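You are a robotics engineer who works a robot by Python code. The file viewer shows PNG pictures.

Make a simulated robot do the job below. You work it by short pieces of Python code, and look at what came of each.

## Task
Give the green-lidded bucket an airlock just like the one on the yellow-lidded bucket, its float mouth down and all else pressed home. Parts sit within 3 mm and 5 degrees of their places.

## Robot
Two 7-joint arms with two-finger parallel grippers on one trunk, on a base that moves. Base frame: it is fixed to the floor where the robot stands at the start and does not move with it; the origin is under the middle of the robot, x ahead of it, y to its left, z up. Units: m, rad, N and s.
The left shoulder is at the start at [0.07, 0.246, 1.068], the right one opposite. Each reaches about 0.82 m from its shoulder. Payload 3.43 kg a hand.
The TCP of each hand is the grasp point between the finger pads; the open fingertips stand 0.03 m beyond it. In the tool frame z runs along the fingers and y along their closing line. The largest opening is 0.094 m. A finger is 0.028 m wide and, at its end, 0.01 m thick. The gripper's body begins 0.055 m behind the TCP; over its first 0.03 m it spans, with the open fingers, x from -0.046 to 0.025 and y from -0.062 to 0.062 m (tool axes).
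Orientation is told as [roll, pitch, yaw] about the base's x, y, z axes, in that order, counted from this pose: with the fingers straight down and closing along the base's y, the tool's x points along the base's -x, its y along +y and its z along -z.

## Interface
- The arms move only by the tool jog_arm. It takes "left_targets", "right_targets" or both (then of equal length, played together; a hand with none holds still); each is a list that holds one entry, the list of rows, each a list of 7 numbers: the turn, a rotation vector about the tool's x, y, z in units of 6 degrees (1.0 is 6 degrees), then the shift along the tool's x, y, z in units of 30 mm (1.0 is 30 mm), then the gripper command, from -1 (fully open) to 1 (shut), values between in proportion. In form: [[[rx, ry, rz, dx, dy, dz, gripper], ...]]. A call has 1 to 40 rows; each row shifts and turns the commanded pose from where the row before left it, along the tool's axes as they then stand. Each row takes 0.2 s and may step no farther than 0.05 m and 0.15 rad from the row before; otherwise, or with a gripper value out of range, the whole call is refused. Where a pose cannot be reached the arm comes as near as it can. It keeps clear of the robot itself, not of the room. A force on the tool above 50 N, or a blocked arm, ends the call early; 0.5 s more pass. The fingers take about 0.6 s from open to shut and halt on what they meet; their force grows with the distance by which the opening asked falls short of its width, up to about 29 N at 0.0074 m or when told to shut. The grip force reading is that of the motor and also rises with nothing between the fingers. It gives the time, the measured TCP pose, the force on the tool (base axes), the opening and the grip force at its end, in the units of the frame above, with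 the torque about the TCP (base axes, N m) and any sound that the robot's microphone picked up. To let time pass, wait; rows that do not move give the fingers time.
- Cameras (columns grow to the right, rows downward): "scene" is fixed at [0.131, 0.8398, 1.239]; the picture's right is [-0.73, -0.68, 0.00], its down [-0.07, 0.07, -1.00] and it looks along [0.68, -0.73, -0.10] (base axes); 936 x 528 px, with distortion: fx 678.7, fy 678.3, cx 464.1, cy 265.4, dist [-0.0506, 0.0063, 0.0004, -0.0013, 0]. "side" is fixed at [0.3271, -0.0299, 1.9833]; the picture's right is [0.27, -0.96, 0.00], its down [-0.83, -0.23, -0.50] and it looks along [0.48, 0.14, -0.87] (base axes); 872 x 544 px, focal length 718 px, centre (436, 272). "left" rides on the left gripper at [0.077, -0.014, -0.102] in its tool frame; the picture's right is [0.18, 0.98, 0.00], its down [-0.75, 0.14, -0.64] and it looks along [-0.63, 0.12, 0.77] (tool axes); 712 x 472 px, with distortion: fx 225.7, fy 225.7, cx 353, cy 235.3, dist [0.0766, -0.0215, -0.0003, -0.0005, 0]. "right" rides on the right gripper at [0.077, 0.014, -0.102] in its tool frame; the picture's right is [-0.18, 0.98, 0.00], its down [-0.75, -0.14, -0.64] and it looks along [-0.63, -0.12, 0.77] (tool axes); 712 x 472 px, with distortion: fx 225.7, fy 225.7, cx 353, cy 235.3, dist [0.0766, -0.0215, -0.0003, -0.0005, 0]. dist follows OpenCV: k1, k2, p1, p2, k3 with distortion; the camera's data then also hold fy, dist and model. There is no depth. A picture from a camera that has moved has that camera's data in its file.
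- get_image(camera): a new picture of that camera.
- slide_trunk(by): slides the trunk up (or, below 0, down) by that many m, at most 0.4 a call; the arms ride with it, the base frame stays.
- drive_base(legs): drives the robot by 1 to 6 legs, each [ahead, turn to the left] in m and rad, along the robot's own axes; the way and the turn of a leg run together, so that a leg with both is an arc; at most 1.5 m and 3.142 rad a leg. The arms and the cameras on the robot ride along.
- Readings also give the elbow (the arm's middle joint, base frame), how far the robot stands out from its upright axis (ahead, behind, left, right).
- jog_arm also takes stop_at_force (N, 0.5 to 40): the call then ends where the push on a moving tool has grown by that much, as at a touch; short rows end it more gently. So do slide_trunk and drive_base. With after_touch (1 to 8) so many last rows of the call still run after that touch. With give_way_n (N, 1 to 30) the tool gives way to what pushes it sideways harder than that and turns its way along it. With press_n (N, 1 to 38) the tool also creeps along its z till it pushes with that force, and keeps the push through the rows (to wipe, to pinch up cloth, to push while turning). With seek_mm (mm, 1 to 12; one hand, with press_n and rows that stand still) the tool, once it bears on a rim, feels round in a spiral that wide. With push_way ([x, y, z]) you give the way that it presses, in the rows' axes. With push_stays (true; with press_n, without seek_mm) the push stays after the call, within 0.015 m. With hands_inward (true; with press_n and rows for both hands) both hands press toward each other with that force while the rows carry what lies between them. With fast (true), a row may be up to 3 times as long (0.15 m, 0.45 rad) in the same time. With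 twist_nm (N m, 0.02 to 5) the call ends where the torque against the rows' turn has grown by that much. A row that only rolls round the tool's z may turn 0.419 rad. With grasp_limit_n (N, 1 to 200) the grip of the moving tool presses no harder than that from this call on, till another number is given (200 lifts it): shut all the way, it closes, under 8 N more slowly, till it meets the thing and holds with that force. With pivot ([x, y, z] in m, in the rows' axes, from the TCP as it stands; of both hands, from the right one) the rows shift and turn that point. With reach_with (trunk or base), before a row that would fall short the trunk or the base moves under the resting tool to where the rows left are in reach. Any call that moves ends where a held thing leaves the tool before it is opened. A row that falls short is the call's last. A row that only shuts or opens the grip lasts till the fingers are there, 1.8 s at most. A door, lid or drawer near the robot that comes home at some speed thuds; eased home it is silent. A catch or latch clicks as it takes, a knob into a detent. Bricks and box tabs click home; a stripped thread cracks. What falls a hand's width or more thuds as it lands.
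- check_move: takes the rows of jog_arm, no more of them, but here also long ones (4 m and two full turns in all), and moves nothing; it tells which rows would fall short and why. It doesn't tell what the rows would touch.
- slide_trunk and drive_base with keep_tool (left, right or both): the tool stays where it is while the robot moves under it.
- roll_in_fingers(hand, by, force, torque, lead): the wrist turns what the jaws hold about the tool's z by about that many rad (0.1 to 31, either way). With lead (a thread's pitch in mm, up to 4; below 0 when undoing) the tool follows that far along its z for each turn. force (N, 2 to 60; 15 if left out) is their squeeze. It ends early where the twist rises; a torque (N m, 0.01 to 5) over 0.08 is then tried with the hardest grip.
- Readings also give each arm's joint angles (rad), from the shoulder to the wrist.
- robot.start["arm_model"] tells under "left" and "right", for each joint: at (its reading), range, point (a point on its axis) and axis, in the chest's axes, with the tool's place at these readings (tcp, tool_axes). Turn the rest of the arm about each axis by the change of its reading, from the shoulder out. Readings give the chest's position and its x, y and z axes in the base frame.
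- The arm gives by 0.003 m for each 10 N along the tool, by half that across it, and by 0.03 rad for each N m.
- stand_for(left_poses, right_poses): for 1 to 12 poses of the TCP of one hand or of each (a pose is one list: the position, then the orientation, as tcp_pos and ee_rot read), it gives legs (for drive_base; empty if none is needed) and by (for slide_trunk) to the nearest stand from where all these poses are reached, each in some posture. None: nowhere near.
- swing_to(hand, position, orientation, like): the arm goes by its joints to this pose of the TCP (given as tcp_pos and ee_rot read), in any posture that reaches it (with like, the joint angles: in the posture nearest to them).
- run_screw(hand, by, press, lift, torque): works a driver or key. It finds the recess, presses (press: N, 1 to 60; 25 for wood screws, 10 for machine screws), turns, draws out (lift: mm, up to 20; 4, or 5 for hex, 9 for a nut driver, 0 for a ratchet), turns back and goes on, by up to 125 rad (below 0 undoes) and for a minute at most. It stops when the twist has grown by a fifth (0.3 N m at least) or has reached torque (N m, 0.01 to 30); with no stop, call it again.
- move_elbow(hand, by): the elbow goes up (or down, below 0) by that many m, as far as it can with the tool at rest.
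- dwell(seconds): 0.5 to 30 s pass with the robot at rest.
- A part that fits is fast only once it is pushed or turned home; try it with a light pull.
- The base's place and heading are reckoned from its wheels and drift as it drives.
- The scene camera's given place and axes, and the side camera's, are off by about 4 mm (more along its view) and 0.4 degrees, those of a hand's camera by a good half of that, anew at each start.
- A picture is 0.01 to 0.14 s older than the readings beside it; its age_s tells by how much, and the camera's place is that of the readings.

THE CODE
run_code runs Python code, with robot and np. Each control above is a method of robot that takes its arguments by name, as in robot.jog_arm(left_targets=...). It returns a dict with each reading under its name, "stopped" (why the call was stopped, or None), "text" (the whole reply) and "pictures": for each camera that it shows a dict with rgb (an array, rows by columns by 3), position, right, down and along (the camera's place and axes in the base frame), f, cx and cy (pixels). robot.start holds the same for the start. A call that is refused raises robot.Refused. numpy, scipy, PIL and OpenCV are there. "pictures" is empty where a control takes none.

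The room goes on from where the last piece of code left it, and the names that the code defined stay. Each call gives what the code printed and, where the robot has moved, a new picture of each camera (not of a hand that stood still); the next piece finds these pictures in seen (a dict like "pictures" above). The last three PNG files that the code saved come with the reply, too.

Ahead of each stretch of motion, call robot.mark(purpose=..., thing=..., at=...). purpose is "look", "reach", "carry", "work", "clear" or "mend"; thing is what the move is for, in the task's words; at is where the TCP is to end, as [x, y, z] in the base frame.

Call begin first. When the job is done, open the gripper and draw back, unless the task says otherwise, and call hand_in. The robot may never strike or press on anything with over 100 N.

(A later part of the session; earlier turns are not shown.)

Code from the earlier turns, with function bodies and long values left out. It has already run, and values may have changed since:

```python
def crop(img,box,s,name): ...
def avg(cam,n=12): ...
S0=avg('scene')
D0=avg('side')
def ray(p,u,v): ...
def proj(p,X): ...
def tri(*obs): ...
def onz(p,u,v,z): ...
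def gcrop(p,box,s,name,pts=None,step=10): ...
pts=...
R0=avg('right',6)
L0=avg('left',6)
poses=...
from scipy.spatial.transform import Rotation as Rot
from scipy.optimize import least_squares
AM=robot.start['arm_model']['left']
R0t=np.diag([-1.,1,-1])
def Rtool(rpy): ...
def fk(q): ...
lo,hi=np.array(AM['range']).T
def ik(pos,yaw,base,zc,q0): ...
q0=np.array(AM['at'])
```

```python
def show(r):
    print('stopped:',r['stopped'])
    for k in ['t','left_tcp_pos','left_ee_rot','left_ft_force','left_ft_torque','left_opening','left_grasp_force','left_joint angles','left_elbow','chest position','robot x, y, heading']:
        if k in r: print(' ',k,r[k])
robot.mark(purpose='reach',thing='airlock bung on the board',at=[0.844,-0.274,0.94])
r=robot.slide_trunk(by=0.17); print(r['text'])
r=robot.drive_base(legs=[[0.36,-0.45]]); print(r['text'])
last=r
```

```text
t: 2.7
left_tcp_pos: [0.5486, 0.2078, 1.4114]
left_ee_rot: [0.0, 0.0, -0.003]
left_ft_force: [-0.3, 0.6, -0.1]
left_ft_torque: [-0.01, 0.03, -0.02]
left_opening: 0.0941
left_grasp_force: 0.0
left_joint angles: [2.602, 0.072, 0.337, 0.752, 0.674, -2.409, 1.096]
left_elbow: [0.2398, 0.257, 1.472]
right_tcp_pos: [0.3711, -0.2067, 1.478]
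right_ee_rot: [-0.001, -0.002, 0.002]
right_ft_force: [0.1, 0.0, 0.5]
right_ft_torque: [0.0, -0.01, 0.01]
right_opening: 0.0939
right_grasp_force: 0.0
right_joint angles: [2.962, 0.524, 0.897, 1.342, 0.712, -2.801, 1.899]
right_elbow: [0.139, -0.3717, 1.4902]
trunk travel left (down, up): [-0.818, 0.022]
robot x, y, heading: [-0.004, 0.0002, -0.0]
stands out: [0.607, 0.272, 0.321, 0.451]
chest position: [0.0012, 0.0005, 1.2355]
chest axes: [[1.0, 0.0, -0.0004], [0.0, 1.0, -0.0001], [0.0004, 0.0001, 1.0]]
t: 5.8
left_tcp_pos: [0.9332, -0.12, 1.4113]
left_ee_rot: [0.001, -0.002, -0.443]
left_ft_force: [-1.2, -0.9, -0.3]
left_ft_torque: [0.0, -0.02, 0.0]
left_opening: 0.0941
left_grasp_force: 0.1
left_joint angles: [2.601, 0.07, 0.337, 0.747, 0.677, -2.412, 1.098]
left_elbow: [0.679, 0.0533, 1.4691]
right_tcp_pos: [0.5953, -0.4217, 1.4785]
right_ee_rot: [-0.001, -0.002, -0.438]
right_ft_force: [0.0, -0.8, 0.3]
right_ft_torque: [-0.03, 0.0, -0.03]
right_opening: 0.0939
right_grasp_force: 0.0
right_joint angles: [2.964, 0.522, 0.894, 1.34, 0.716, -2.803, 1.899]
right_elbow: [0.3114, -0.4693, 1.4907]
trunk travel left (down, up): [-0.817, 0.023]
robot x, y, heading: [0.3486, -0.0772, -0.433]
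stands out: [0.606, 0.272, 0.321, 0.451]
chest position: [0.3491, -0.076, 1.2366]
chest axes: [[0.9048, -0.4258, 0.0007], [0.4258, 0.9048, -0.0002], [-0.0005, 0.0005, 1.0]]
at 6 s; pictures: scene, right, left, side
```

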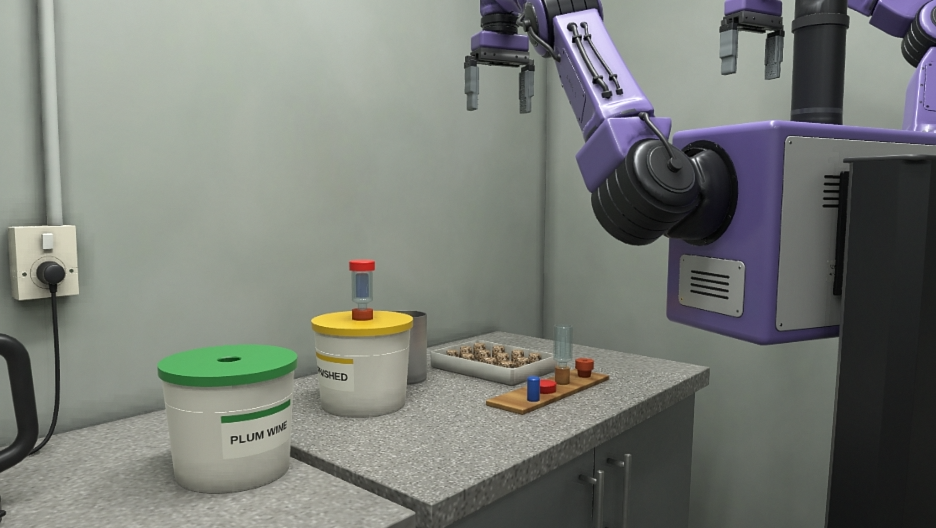

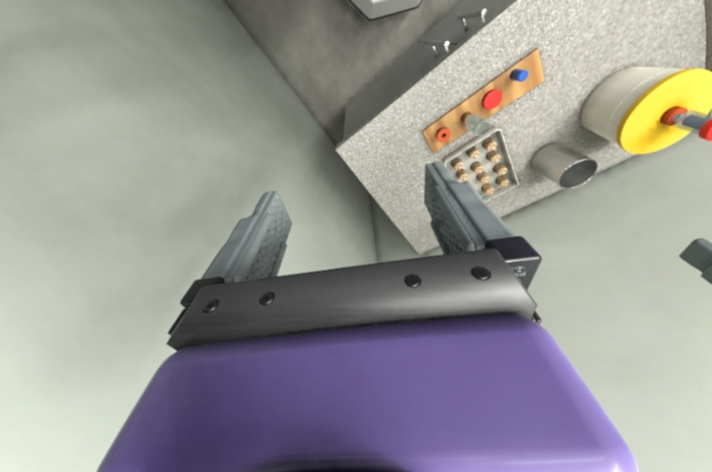

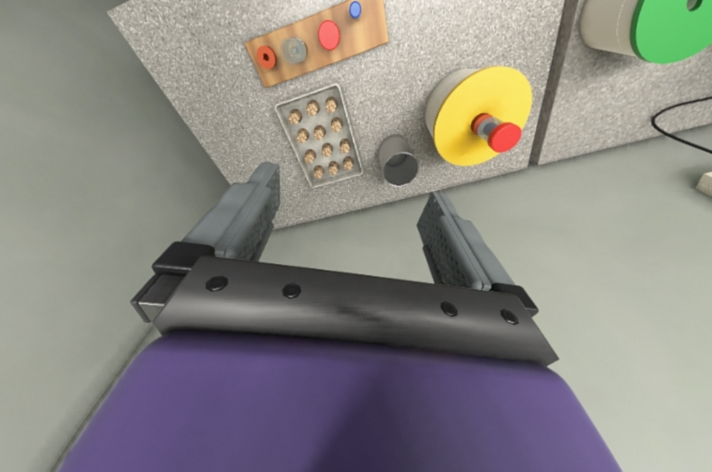

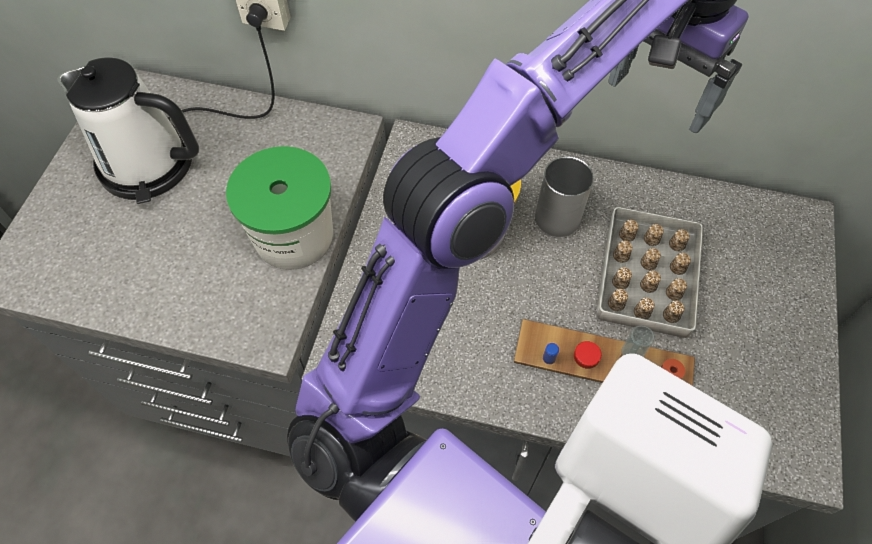

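```python
L1=avg('left',6); R1=avg('right',6)
E={'float':(0.8252,-0.0826,0.9313),'cap':(0.8426,-0.142,0.9073),'body':(0.8478,-0.2055,1.0021),'bung':(0.8441,-0.2742,0.9254),'mcap':(1.0414,0.1132,1.1316),'hole':(0.9441,0.4123,1.0297)}
gcrop(L1,(235,0,400,95),7,'a.png',proj(L1,np.array(list(E.values()))))
gcrop(R1,(410,40,560,160),7,'b.png',proj(R1,np.array(list(E.values()))))
gcrop(L1,(420,0,712,180),4,'c.png',proj(L1,np.array(list(E.values()))))
def pose(r): return np.array(r['left_tcp_pos'],float),Rtool(r['left_ee_rot'])
def rows_from(p0,Rm0,ps,Rs,gs):
    rows=[];p,R=p0,Rm0
    for pn,Rn,g in zip(ps,Rs,gs):
        rv=Rot.from_matrix(R.T@Rn).as_rotvec()/np.radians(6);d=R.T@(pn-p)/0.03
        rows.append([*map(float,rv),*map(float,d),float(g)]);p,R=pn,Rn
    return rows
from scipy.interpolate import PchipInterpolator
def path(start,wps,g0,g1=None,vmax=0.04,wmax=0.11,ease=True,gspan=(0,0.7)):
    # wps: list of (pos, rpy); smooth path through them
    p0,Rm0=pose(start) if isinstance(start,dict) else start
    e0=Rot.from_matrix(Rm0@R0t.T).as_euler('xyz')
    K=np.array([np.r_[p0,e0]]+[np.r_[p,e] for p,e in wps])
    seg=np.maximum(np.linalg.norm(np.diff(K[:,:3],axis=0),axis=1)/vmax,np.linalg.norm(np.diff(K[:,3:],axis=0),axis=1)/wmax)+1e-6
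    s=np.r_[0,np.cumsum(seg)];f=PchipInterpolator(s,K)
    ss=np.linspace(0,s[-1],2000);Q=f(ss)
    c=np.r_[0,np.cumsum(np.maximum(np.linalg.norm(np.diff(Q[:,:3],axis=0),axis=1)/vmax,np.linalg.norm(np.diff(Q[:,3:],axis=0),axis=1)/wmax))]
    n=int(np.ceil(c[-1]))+(2 if ease else 0)
    w=np.ones(n)
    if ease and n>=4: w[0]=0.45;w[-1]=0.3;w[-2]=0.7;w[1]=min(w[1],0.85)
    u=np.cumsum(w)/w.sum()*c[-1];Q=f(np.interp(u,c,ss))
    g1=g0 if g1 is None else g1
    gs=g0+(g1-g0)*np.clip((np.arange(1,n+1)/n-gspan[0])/(gspan[1]-gspan[0]),0,1)
    return rows_from(p0,Rm0,Q[:,:3],[Rtool(e) for e in Q[:,3:]],gs)
def gw(w): return 1-2*w/0.094
rows=path(last,[((0.86,-0.262,1.15),(0,0,-1.3)),((0.8441,-0.2742,1.04),(0,0,-1.5))],-1,gw(0.06))
print(len(rows));print(robot.check_move(left_targets=[rows])['text'])
```

```text
13
every row is in reach
at 6 s; pictures: scene, side, a.png, b.png, c.png
```

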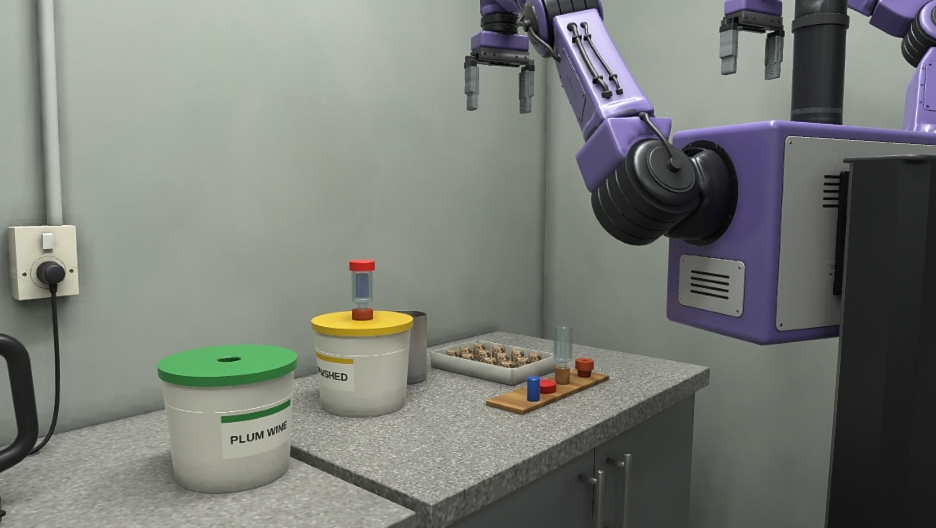

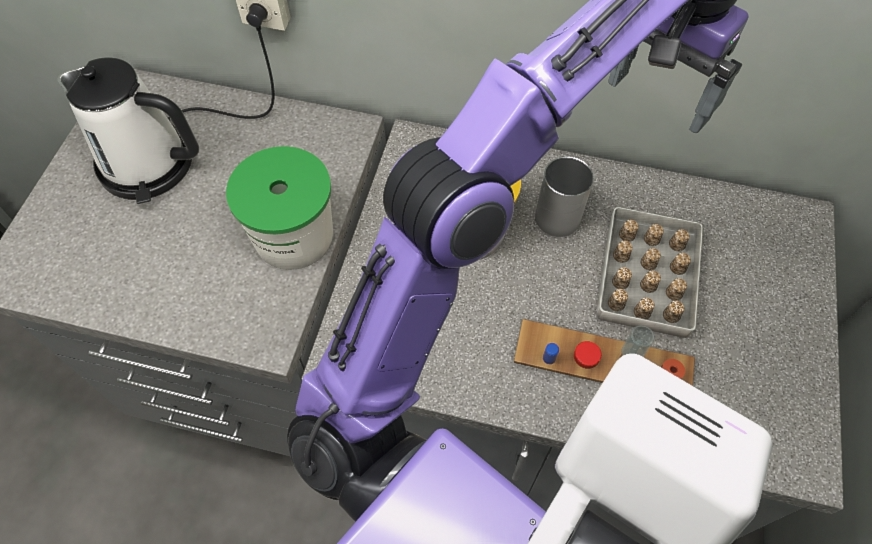

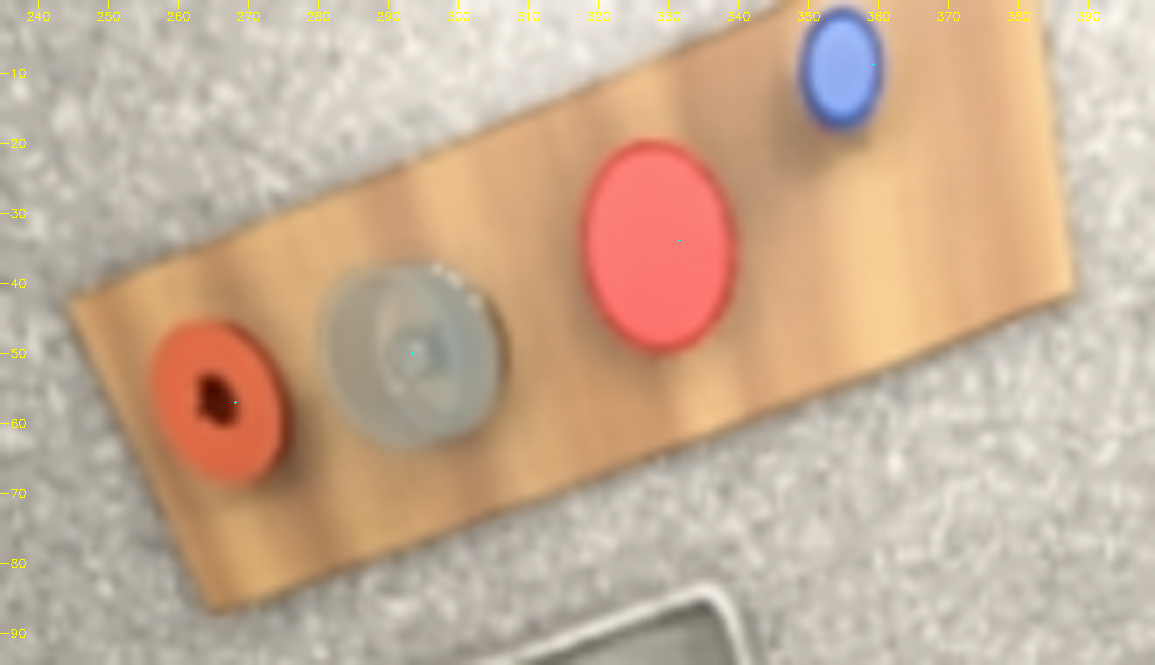

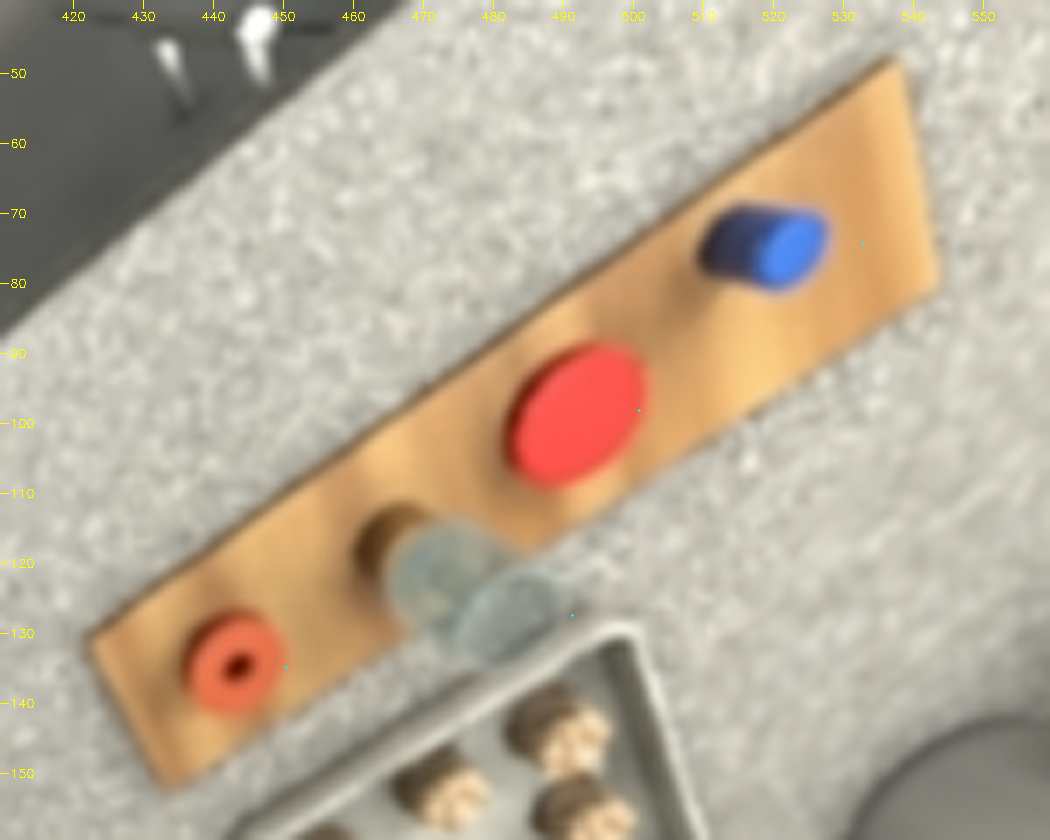

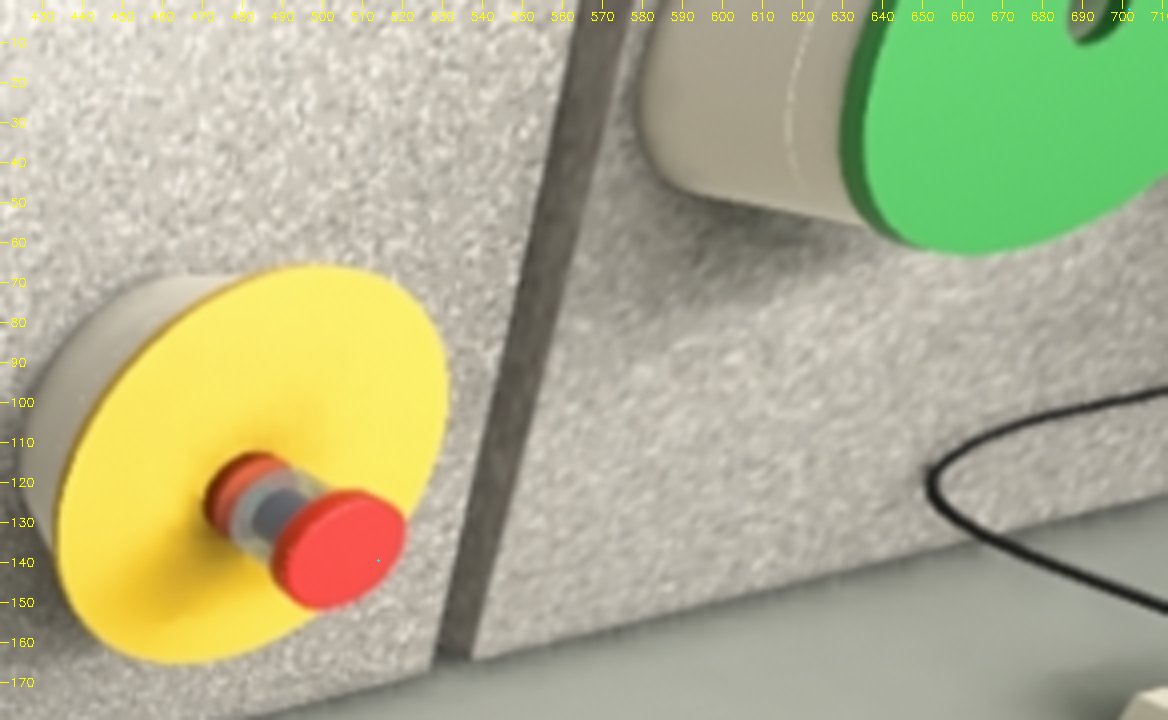

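```python
for k,a,b in [('bung',(265.5,56.7),(443.5,134.8)),('cap',(328.6,34.8),(492.4,99)),('float',(354.7,9.2),(522.7,75.2)),('body',(290,50.6),(482,128)),('corner',(244,42.5),(421.5,131)),('corner2',(388,41.5),(543.7,80.3)),('corner3',(265,87.3),(433.7,153))]:
    X,e=tri((L1,*a),(R1,*b));print(k,X.round(4),np.round(e,4),(X-E[k]).round(4) if k in E else '')
print(tri((L1,504,137),(R1,708,131)))
print(onz(L1,694,1,1.02))
```

```text
bung [ 0.8422 -0.2858  0.9042] [0.0004 0.0004] [-0.0019 -0.0116 -0.0212]
cap [ 0.8423 -0.1506  0.8831] [0.0007 0.0007] [-0.0003 -0.0086 -0.0242]
float [ 0.8228 -0.0908  0.9084] [0.0008 0.0008] [-0.0024 -0.0082 -0.0229]
body [ 0.8471 -0.2165  0.9808] [0.0006 0.0006] [-0.0007 -0.011  -0.0213]
corner [ 0.8102 -0.3285  0.8691] [0.0005 0.0005] 
corner2 [ 0.8838 -0.0334  0.8668] [0.0009 0.0009] 
corner3 [ 0.8901 -0.3247  0.8723] [0.0005 0.0005] 
(array([1.05669066, 0.11566503, 1.08709326]), [0.00603660429123275, 0.006036604291232742])
[0.94344901 0.40670862 1.02      ]
at 6 s; pictures: none, as the robot has not moved
```

```python
rows=path(last,[((0.858,-0.268,1.15),(0,0,-1.3)),((0.843,-0.282,1.005),(0,0,-1.52))],-1,gw(0.06))
print(len(rows),robot.check_move(left_targets=[rows])['text'])
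robot.mark(purpose='reach',thing='airlock bung',at=[0.843,-0.282,1.005])
last=robot.jog_arm(left_targets=[rows]);show(last)
L2=avg('left',6);S2=avg('scene',8)
gcrop(L2,(220,0,500,260),4,'a.png')
gcrop(S2,(500,230,660,410),6,'b.png')
print({k:v for k,v in L2.items() if k not in('rgb','f32')})
```

```text
14 every row is in reach
stopped: None
  t 9.3
  left_tcp_pos [0.8456, -0.283, 1.0058]
  left_ee_rot [0.001, -0.004, -1.518]
  left_ft_force [-0.1, -0.1, 0.7]
  left_ft_torque [0.03, 0.02, 0.01]
  left_opening 0.06
  left_grasp_force 0.0
  left_joint angles [2.194, -0.12, 0.529, 1.391, -0.182, -1.049, -0.08]
  left_elbow [0.7235, -0.0301, 1.382]
  chest position [0.3485, -0.0757, 1.2361]
  robot x, y, heading [0.3486, -0.0772, -0.433]
{'position': array([ 0.8263, -0.2075,  1.1075]), 'right': array([0.9717, 0.2362, 0.0024]), 'down': array([ 0.179 , -0.7428,  0.6451]), 'along': array([ 0.1542, -0.6265, -0.764 ]), 'f': 225.7, 'cx': 353.0, 'cy': 235.3, 'fy': 225.7, 'dist': array([ 0.0766, -0.0215, -0.0003, -0.0005,  0.    ]), 'model': 'radial', 'age_s': 0.05}
at 9 s; pictures: scene, left, side, a.png, b.png
```

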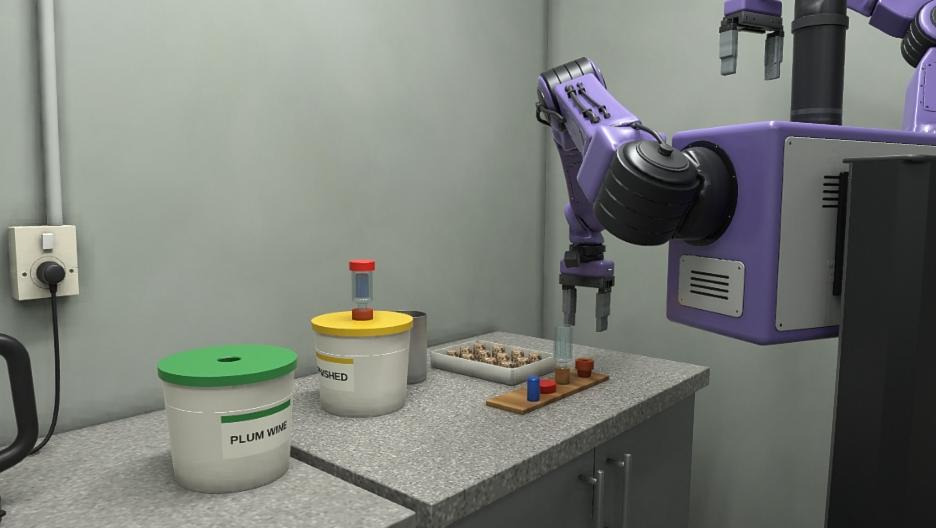

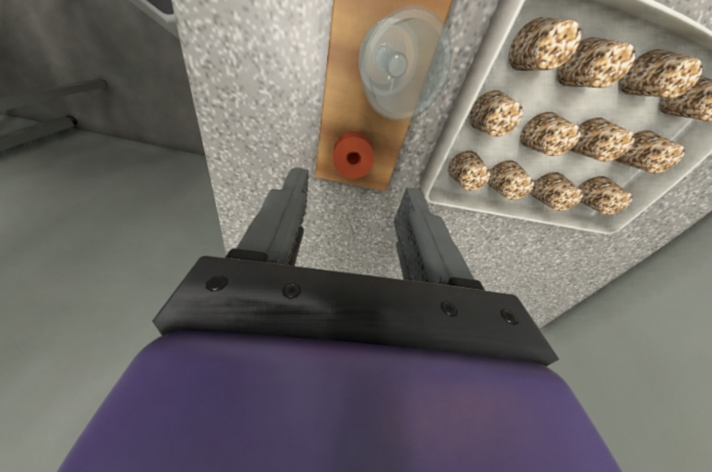

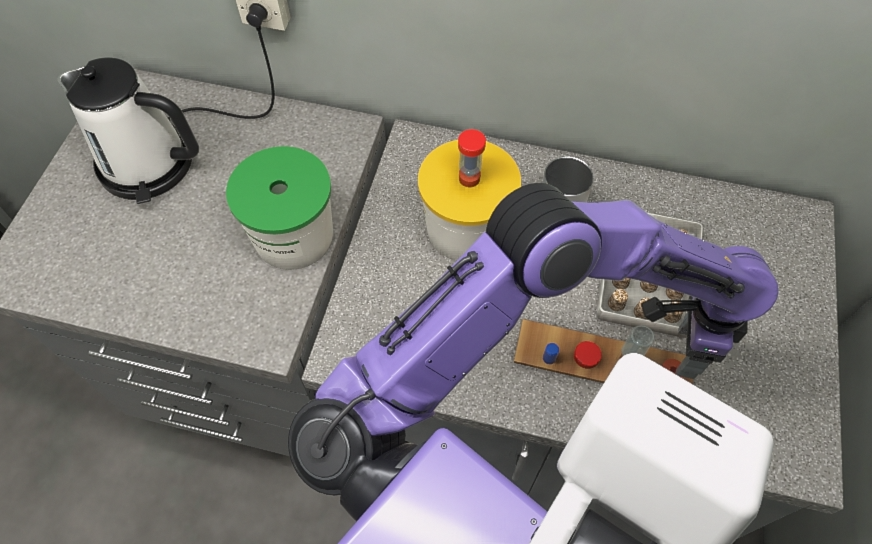

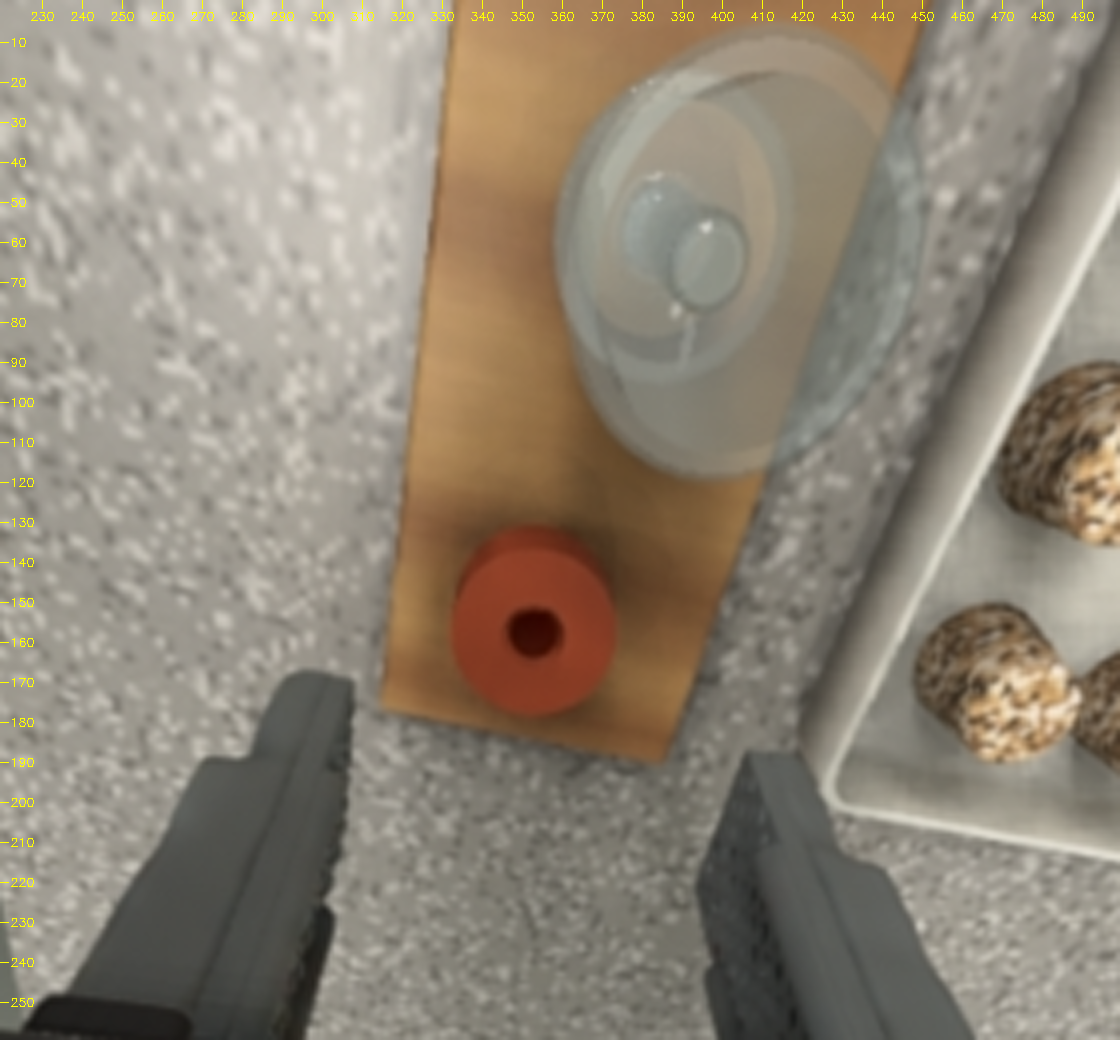

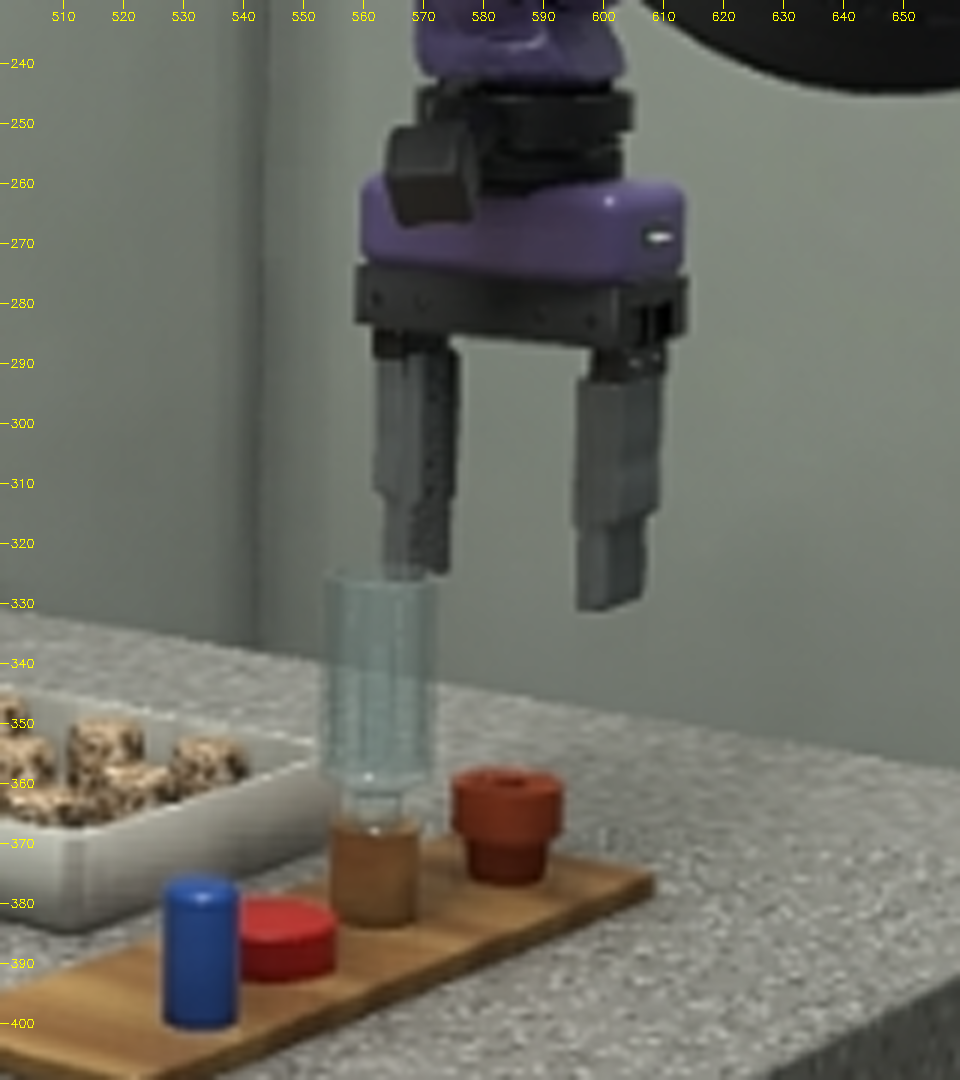

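```python
gcrop(L2,(270,120,440,230),7,'a.png')
gcrop(S2,(550,300,620,385),12,'b.png')
gcrop(S0,(520,100,635,225),8,'c.png')
p,R=pose(last)
for w in (0.010,0.012):
    print(proj(L2,np.array([p+R@[w,-0.03,0.03],p+R@[w,0.03,0.03],p+R@[-w,0.03,0.03]])))
print(proj(S2,np.array([p+R@[0,-0.035,0.03],p+R@[0,0.035,0.03]])))
print(tri((L2,353,157.7),(L1,265.5,56.7)),tri((L2,353,157.7),(R1,443.5,134.8)))
print(R.T@(L2['position']-p),R.T@L2['right'],R.T@L2['down'],R.T@L2['along'])
```

```text
[[309.3906564  175.48975648]
 [401.91259914 191.39748823]
 [392.73605064 216.18669971]]
[[309.57625009 172.46524378]
 [402.92602492 188.66905705]
 [391.90356979 218.44341059]]
[[601.19329625 335.54983309]
 [569.84832673 331.06596312]]
(array([ 0.84308046, -0.27857838,  0.92336165]), [0.001327223634488852, 0.0013272236344889351]) (array([ 0.84538438, -0.28592057,  0.89947487]), [0.0007852705308782774, 0.0007852705308783182])
[ 0.07600588 -0.01518682 -0.10202008] [ 0.18458144  0.98281338 -0.00215554] [-0.75378552  0.14019371 -0.64195013] [-0.63070338  0.12015701  0.76664948]
at 9 s; pictures: a.png, b.png, c.png
```

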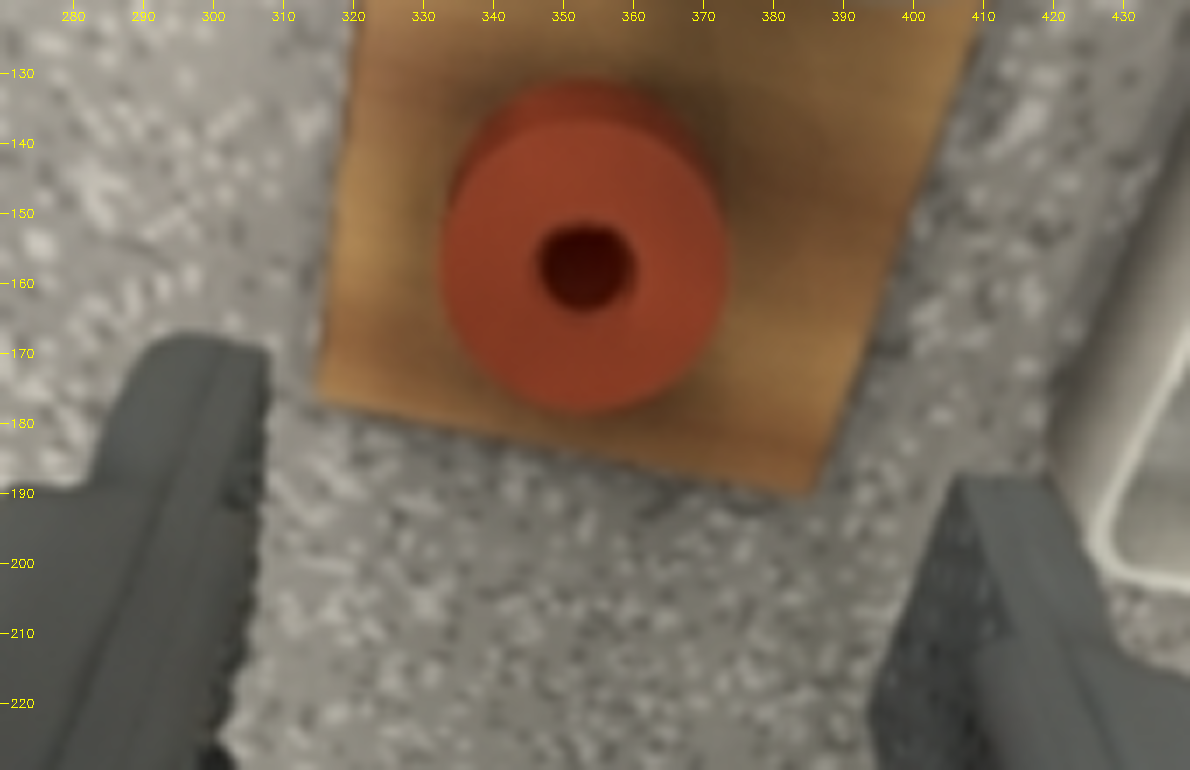

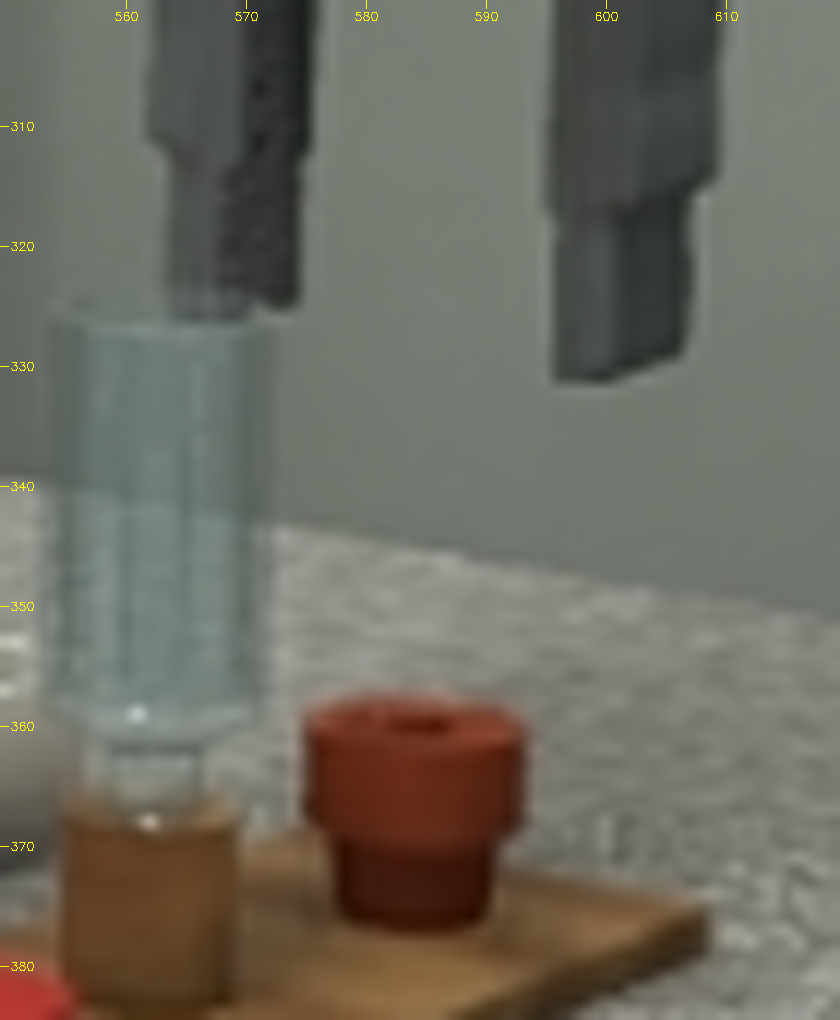

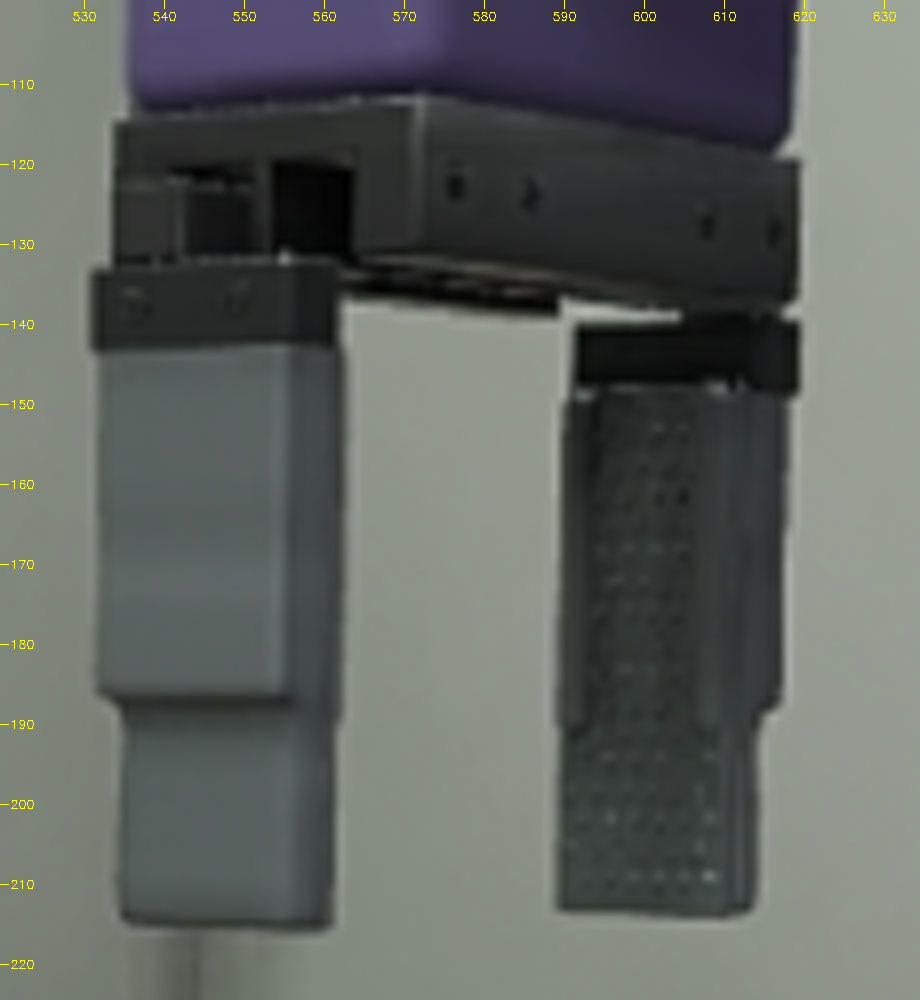

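```python
r=robot.get_image(camera='left');print([k for k in r.keys()]);print(r['text'])
def camR(p): return np.stack([p['right'],p['down'],p['along']],1)
def mk(p,pos,Rm):
    q={k:p[k] for k in p if k in('f','fy','cx','cy','dist','rgb','f32')};q.update(position=pos,right=Rm[:,0],down=Rm[:,1],along=Rm[:,2]);return q
def orth(M):
    U,_,V=np.linalg.svd(M);return U@V
def perturb(p,e):
    Rm=orth(camR(p));return mk(p,np.array(p['position'])+Rm@e[:3],Rm@Rot.from_rotvec(e[3:]).as_matrix())
def planar(p,d):
    Rz=Rot.from_euler('z',d[2]).as_matrix();c=np.array([0.35,-0.077,0])
    return mk(p,Rz@(np.array(p['position'])-c)+c+[d[0],d[1],0],Rz@camR(p))
def planarX(X,d):
    Rz=Rot.from_euler('z',d[2]).as_matrix();c=np.array([0.35,-0.077,0]);return Rz@(X-c)+c+[d[0],d[1],0]
# nominal camera in the tool
print([ (Rtool(a['left_ee_rot']).T@(b['position']-np.array(a['left_tcp_pos']))).round(4) for a,b in [(robot.start,robot.start['pictures']['left']),(last,last['pictures']['left']),(last,L2)]])
print(last['pictures']['left']['position'],L2['position'],seen['left']['position'])
gcrop(L0,(70,165,230,250),7,'a.png')
```

```text
['stopped', 'text', 'taken', 'pictures']
taken
Traceback (most recent call last):
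  File "code11", line 16, in <module>
    print([ (Rtool(a['left_ee_rot']).T@(b['position']-np.array(a['left_tcp_pos']))).round(4) for a,b in [(robot.start,robot.start['pictures']['left']),(last,last['pictures']['left']),(last,L2)]])
                                                                                                                                                             ~~~~~~~~~~~~~~~~^^^^^^^^
KeyError: 'left'
at 9 s; pictures: none, as the robot has not moved
```

```python
print(last['pictures'].keys(), L2['position'],seen['left']['position'], robot.start['pictures']['left']['position'], L0['position'])
print(Rtool(robot.start['left_ee_rot']).T@(L0['position']-np.array(robot.start['left_tcp_pos'])))
gcrop(L0,(70,165,230,250),7,'a.png')
```

```text
dict_keys([]) [ 0.8263 -0.2075  1.1075] [ 0.8263 -0.2075  1.1075] [0.4716 0.1924 1.3424] [0.4716 0.1924 1.3424]
[ 0.07888536 -0.01467889 -0.0992    ]
at 9 s; pictures: a.png
```

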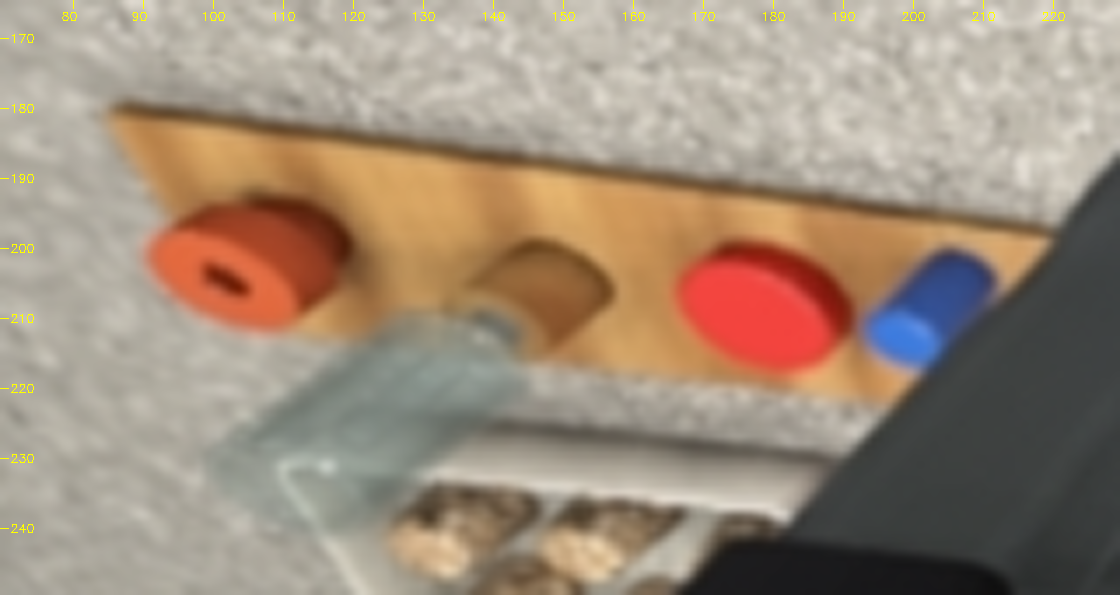

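```python
views={'S':(S0,'S',True),'D':(D0,'D',True),'L0':(L0,'L',True),'L1':(L1,'L',False),'R1':(R1,'R',False),'L2':(L2,'L',False)}
obs={
'float':{'S':(533,377.6),'D':(551.7,348),'L0':(198.3,213.3),'L1':(354.7,9.2),'R1':(522.7,75.2)},
'cap':{'S':(545.3,382.6),'D':(587.7,353.2),'L0':(177,209.6),'L1':(328.6,34.8),'R1':(492.4,99)},
'body':{'S':(563.1,325.8),'D':(642,336),'L1':(290,50.6),'R1':(482,128),'L2':(405,66)},
'bung':{'S':(584.3,359.8),'D':(673.2,369),'L0':(101.8,204.5),'L1':(265.5,56.7),'R1':(443.5,134.8),'L2':(353.3,157.8)},
'b_fl':{'S':(522.3,409),'D':(513.6,360.6),'R1':(537.5,48)},
'b_bl':{'S':(485.5,400.7),'D':(522.3,318.8),'L1':(388,41.5),'R1':(543.7,80.3)},
'b_fr':{'S':(608.5,375),'D':(691.3,400.3),'L0':(85,180.5),'L1':(244,42.5),'R1':(421.5,131),'L2':(314.7,176.5)},
'b_br':{'D':(694.3,356.3),'L1':(265,87.3),'R1':(433.7,153),'L2':(385.3,190.3)},
'mcap':{'S':(361.7,260.8),'D':(471.5,139.4),'L1':(505,138)},
'hole':{'S':(228.5,359),'D':(278.3,186.8)},
}
names=list(obs)
X0=np.array([tri(*[(views[v][0],*uv) for v,uv in obs[n].items()])[0] for n in names])
# tool-fixed points seen in the scene camera: (tcp reading, tool point, pixel, pre-drive?)
def cam_tool(Lp):
    Rc=orth(camR(Lp)); Rt=Rc@RCT.T; return np.array(Lp['position'])-Rt@PCT,Rt
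PCT=np.array([0.077,-0.014,-0.102]);RCT=orth(Rtool(robot.start['left_ee_rot']).T@camR(L0))
print(RCT.T)
toolobs=[(pose(robot.start),[0,0.052,0.03],(547.8,215.0),True),(pose(robot.start),[0,-0.052,0.03],(601.5,213.5),True),
 (pose(last),[0,0.035,0.03],(568.8,325.6),False),(pose(last),[0,-0.035,0.03],(601.2,330.2),False)]
def unpack(x):
    e={k:x[6*i:6*i+6] for i,k in enumerate('SDLR')};d=x[24:27];pn=x[27:27+6*4].reshape(4,6);X=x[51:].reshape(-1,3);return e,d,pn,X
def cams(x):
    e,d,pn,X=unpack(x);C={};j=0
    for v,(p,k,pre) in views.items():
        q=perturb(p,e[k])
        if k in 'LR': q=perturb(q,pn[j]);j+=1
        C[v]=planar(q,d) if pre else q
    return C
def res(x):
    e,d,pn,X=unpack(x);C=cams(x);out=[]
    for i,n in enumerate(names):
        for v,uv in obs[n].items(): out+=list((proj(C[v],X[i])[0]-uv)/(0.4 if n!='body' else 1.0))
    for (p,R),t,uv,pre in toolobs:
        Y=p+R@np.array(t);Y=planarX(Y,d) if pre else Y
        out+=list((proj(C['S'],Y)[0]-uv)/1.0)
    for k in 'SD': out+=list(e[k]/[.004,.004,.006,.007,.007,.007])
    for k in 'LR': out+=list(e[k]/[.002,.002,.003,.004,.004,.004])
    out+=list(d/[.005,.005,.01]);out+=list((pn/[.001,.001,.001,.002,.002,.002]).ravel())
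    return np.array(out)
sol=least_squares(res,np.r_[np.zeros(51),X0.ravel()],x_scale=0.003)
e,d,pn,X=unpack(sol.x);print(sol.cost,len(sol.fun));print({k:v.round(4) for k,v in e.items()},d.round(4));print(pn.round(4))
sd=np.sqrt(np.diag(np.linalg.inv(sol.jac.T@sol.jac)))[51:].reshape(-1,3)
for n,x,s in zip(names,X,sd):print(n,x.round(4),s.round(4))
C=cams(sol.x);W=dict(zip(names,X))
print(sol.fun[:90].round(1))
```

```text
[[ 1.83113858e-01  9.83091348e-01 -8.46233034e-04]
 [-7.53195263e-01  1.39739350e-01 -6.42782864e-01]
 [-6.31796020e-01  1.18339829e-01  7.66047958e-01]]
21.6545483453968 145
{'S': array([ 0.    ,  0.0032,  0.0119, -0.0074,  0.0007, -0.0051]), 'D': array([ 0.0021,  0.0024,  0.001 , -0.0053,  0.0013,  0.0022]), 'L': array([ 0.0002,  0.002 ,  0.0017,  0.0012,  0.0001, -0.0022]), 'R': array([ 0.0012,  0.0014, -0.0015, -0.0011,  0.0037,  0.0029])} [ 0.0009 -0.0021 -0.0024]
[[ 0.0004  0.0005 -0.0002 -0.0006 -0.0007 -0.0012]
 [ 0.0002  0.0005 -0.0002  0.0002  0.0004  0.0006]
 [ 0.0003  0.0003 -0.0002 -0.0003  0.0009  0.0007]
 [-0.0006 -0.0005  0.0007  0.0008  0.0003  0.0001]]
float [ 0.825  -0.0906  0.9201] [0.0013 0.0014 0.0014]
cap [ 0.8434 -0.1503  0.8954] [0.0013 0.0014 0.0015]
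body [ 0.8492 -0.2136  0.9896] [0.0013 0.0015 0.002 ]
bung [ 0.8448 -0.2835  0.9127] [0.0012 0.0015 0.0015]
b_fl [ 0.8057 -0.0366  0.8806] [0.0014 0.0015 0.0015]
b_bl [ 0.8845 -0.0341  0.8791] [0.0015 0.0015 0.0017]
b_fr [ 0.8132 -0.3249  0.8799] [0.0012 0.0016 0.0015]
b_br [ 0.8914 -0.322   0.8816] [0.0014 0.0017 0.0022]
mcap [1.0428 0.1055 1.1203] [0.0018 0.0018 0.0019]
hole [0.9444 0.4057 1.0202] [0.0026 0.0023 0.0023]
[ 0.3 -0.4  0.5  0.8  0.8  0.2  0.4 -0.1  0.2  0.6 -1.8 -0.5  0.4  0.3
  0.8  0.1 -1.2 -1.  -0.5  0.1 -0.2  0.1 -0.6 -0.7  0.6 -0.1  0.5 -0.2
 -0.3  0.3  0.1  0.1 -0.4 -0.7  0.2  0.2  0.3  0.6 -0.4  0.4 -0.9  0.
  0.3  0.7  1.3 -0.5  0.9 -0.6 -0.5 -0.3  0.2  0.2  0.3 -0.1 -0.5 -0.3
  1.1  0.1 -0.4  0.8 -1.3 -0.   0.3  0.4  0.9  0.5  0.9 -0.6 -0.4 -0.3
 -0.5 -0.1 -0.6 -0.3  0.2  0.   0.4 -0.  -0.4  0.4  0.1  0.7  0.5  0.4
 -0.4 -0.7 -0.  -0.1 -0.3 -0.3]
at 9 s; pictures: none, as the robot has not moved
```

```python
eL=e['L'].copy()
def calL(p): return perturb(p,eL)
SC=C['S'];DC=C['D']
def calS(p): q=dict(SC);q['rgb']=p['rgb'];q['f32']=p.get('f32');return q
def calD(p): q=dict(DC);q['rgb']=p['rgb'];q['f32']=p.get('f32');return q
pt,Rt=cam_tool(L2);print(pt,pose(last)[0])
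Lc=calL(L2)
for w in (0.011,0.0115): print(proj(Lc,np.array([pt+Rt@[w,-0.03,0.03],pt+Rt@[w,0.03,0.03],pt+Rt@[-w,0.03,0.03]])))
B=onz(Lc,353.3,157.8,0.9127);print(B,Rt.T@(B-pt))
print('head dia',np.linalg.norm(onz(Lc,332.2,156,0.9127)-onz(Lc,373.8,158,0.9127)),'hole',np.linalg.norm(onz(Lc,346.3,157.8,0.9127)-onz(Lc,360.4,157.8,0.9127)))
```

```text
[ 0.8446881  -0.28389671  1.00574333] [ 0.8456 -0.283   1.0058]
[[307.05893777 171.01503758]
 [400.90005522 187.52185606]
 [390.84539292 215.23596049]]
[[307.09998878 170.24310824]
 [401.15312672 186.82658118]
 [390.63880248 215.80735748]]
[ 0.84570244 -0.28372477  0.9127    ] [0.00037446 0.00082727 0.09304458]
head dia 0.036115438093521336 hole 0.012261683522005545
at 9 s; pictures: none, as the robot has not moved
```

```python
gcrop(L1,(240,150,310,240),10,'a.png');gcrop(L1,(400,175,480,260),10,'b.png')
gcrop(L2,(380,175,450,260),10,'c.png')
```

```text
at 9 s; pictures: a.png, b.png, c.png
```

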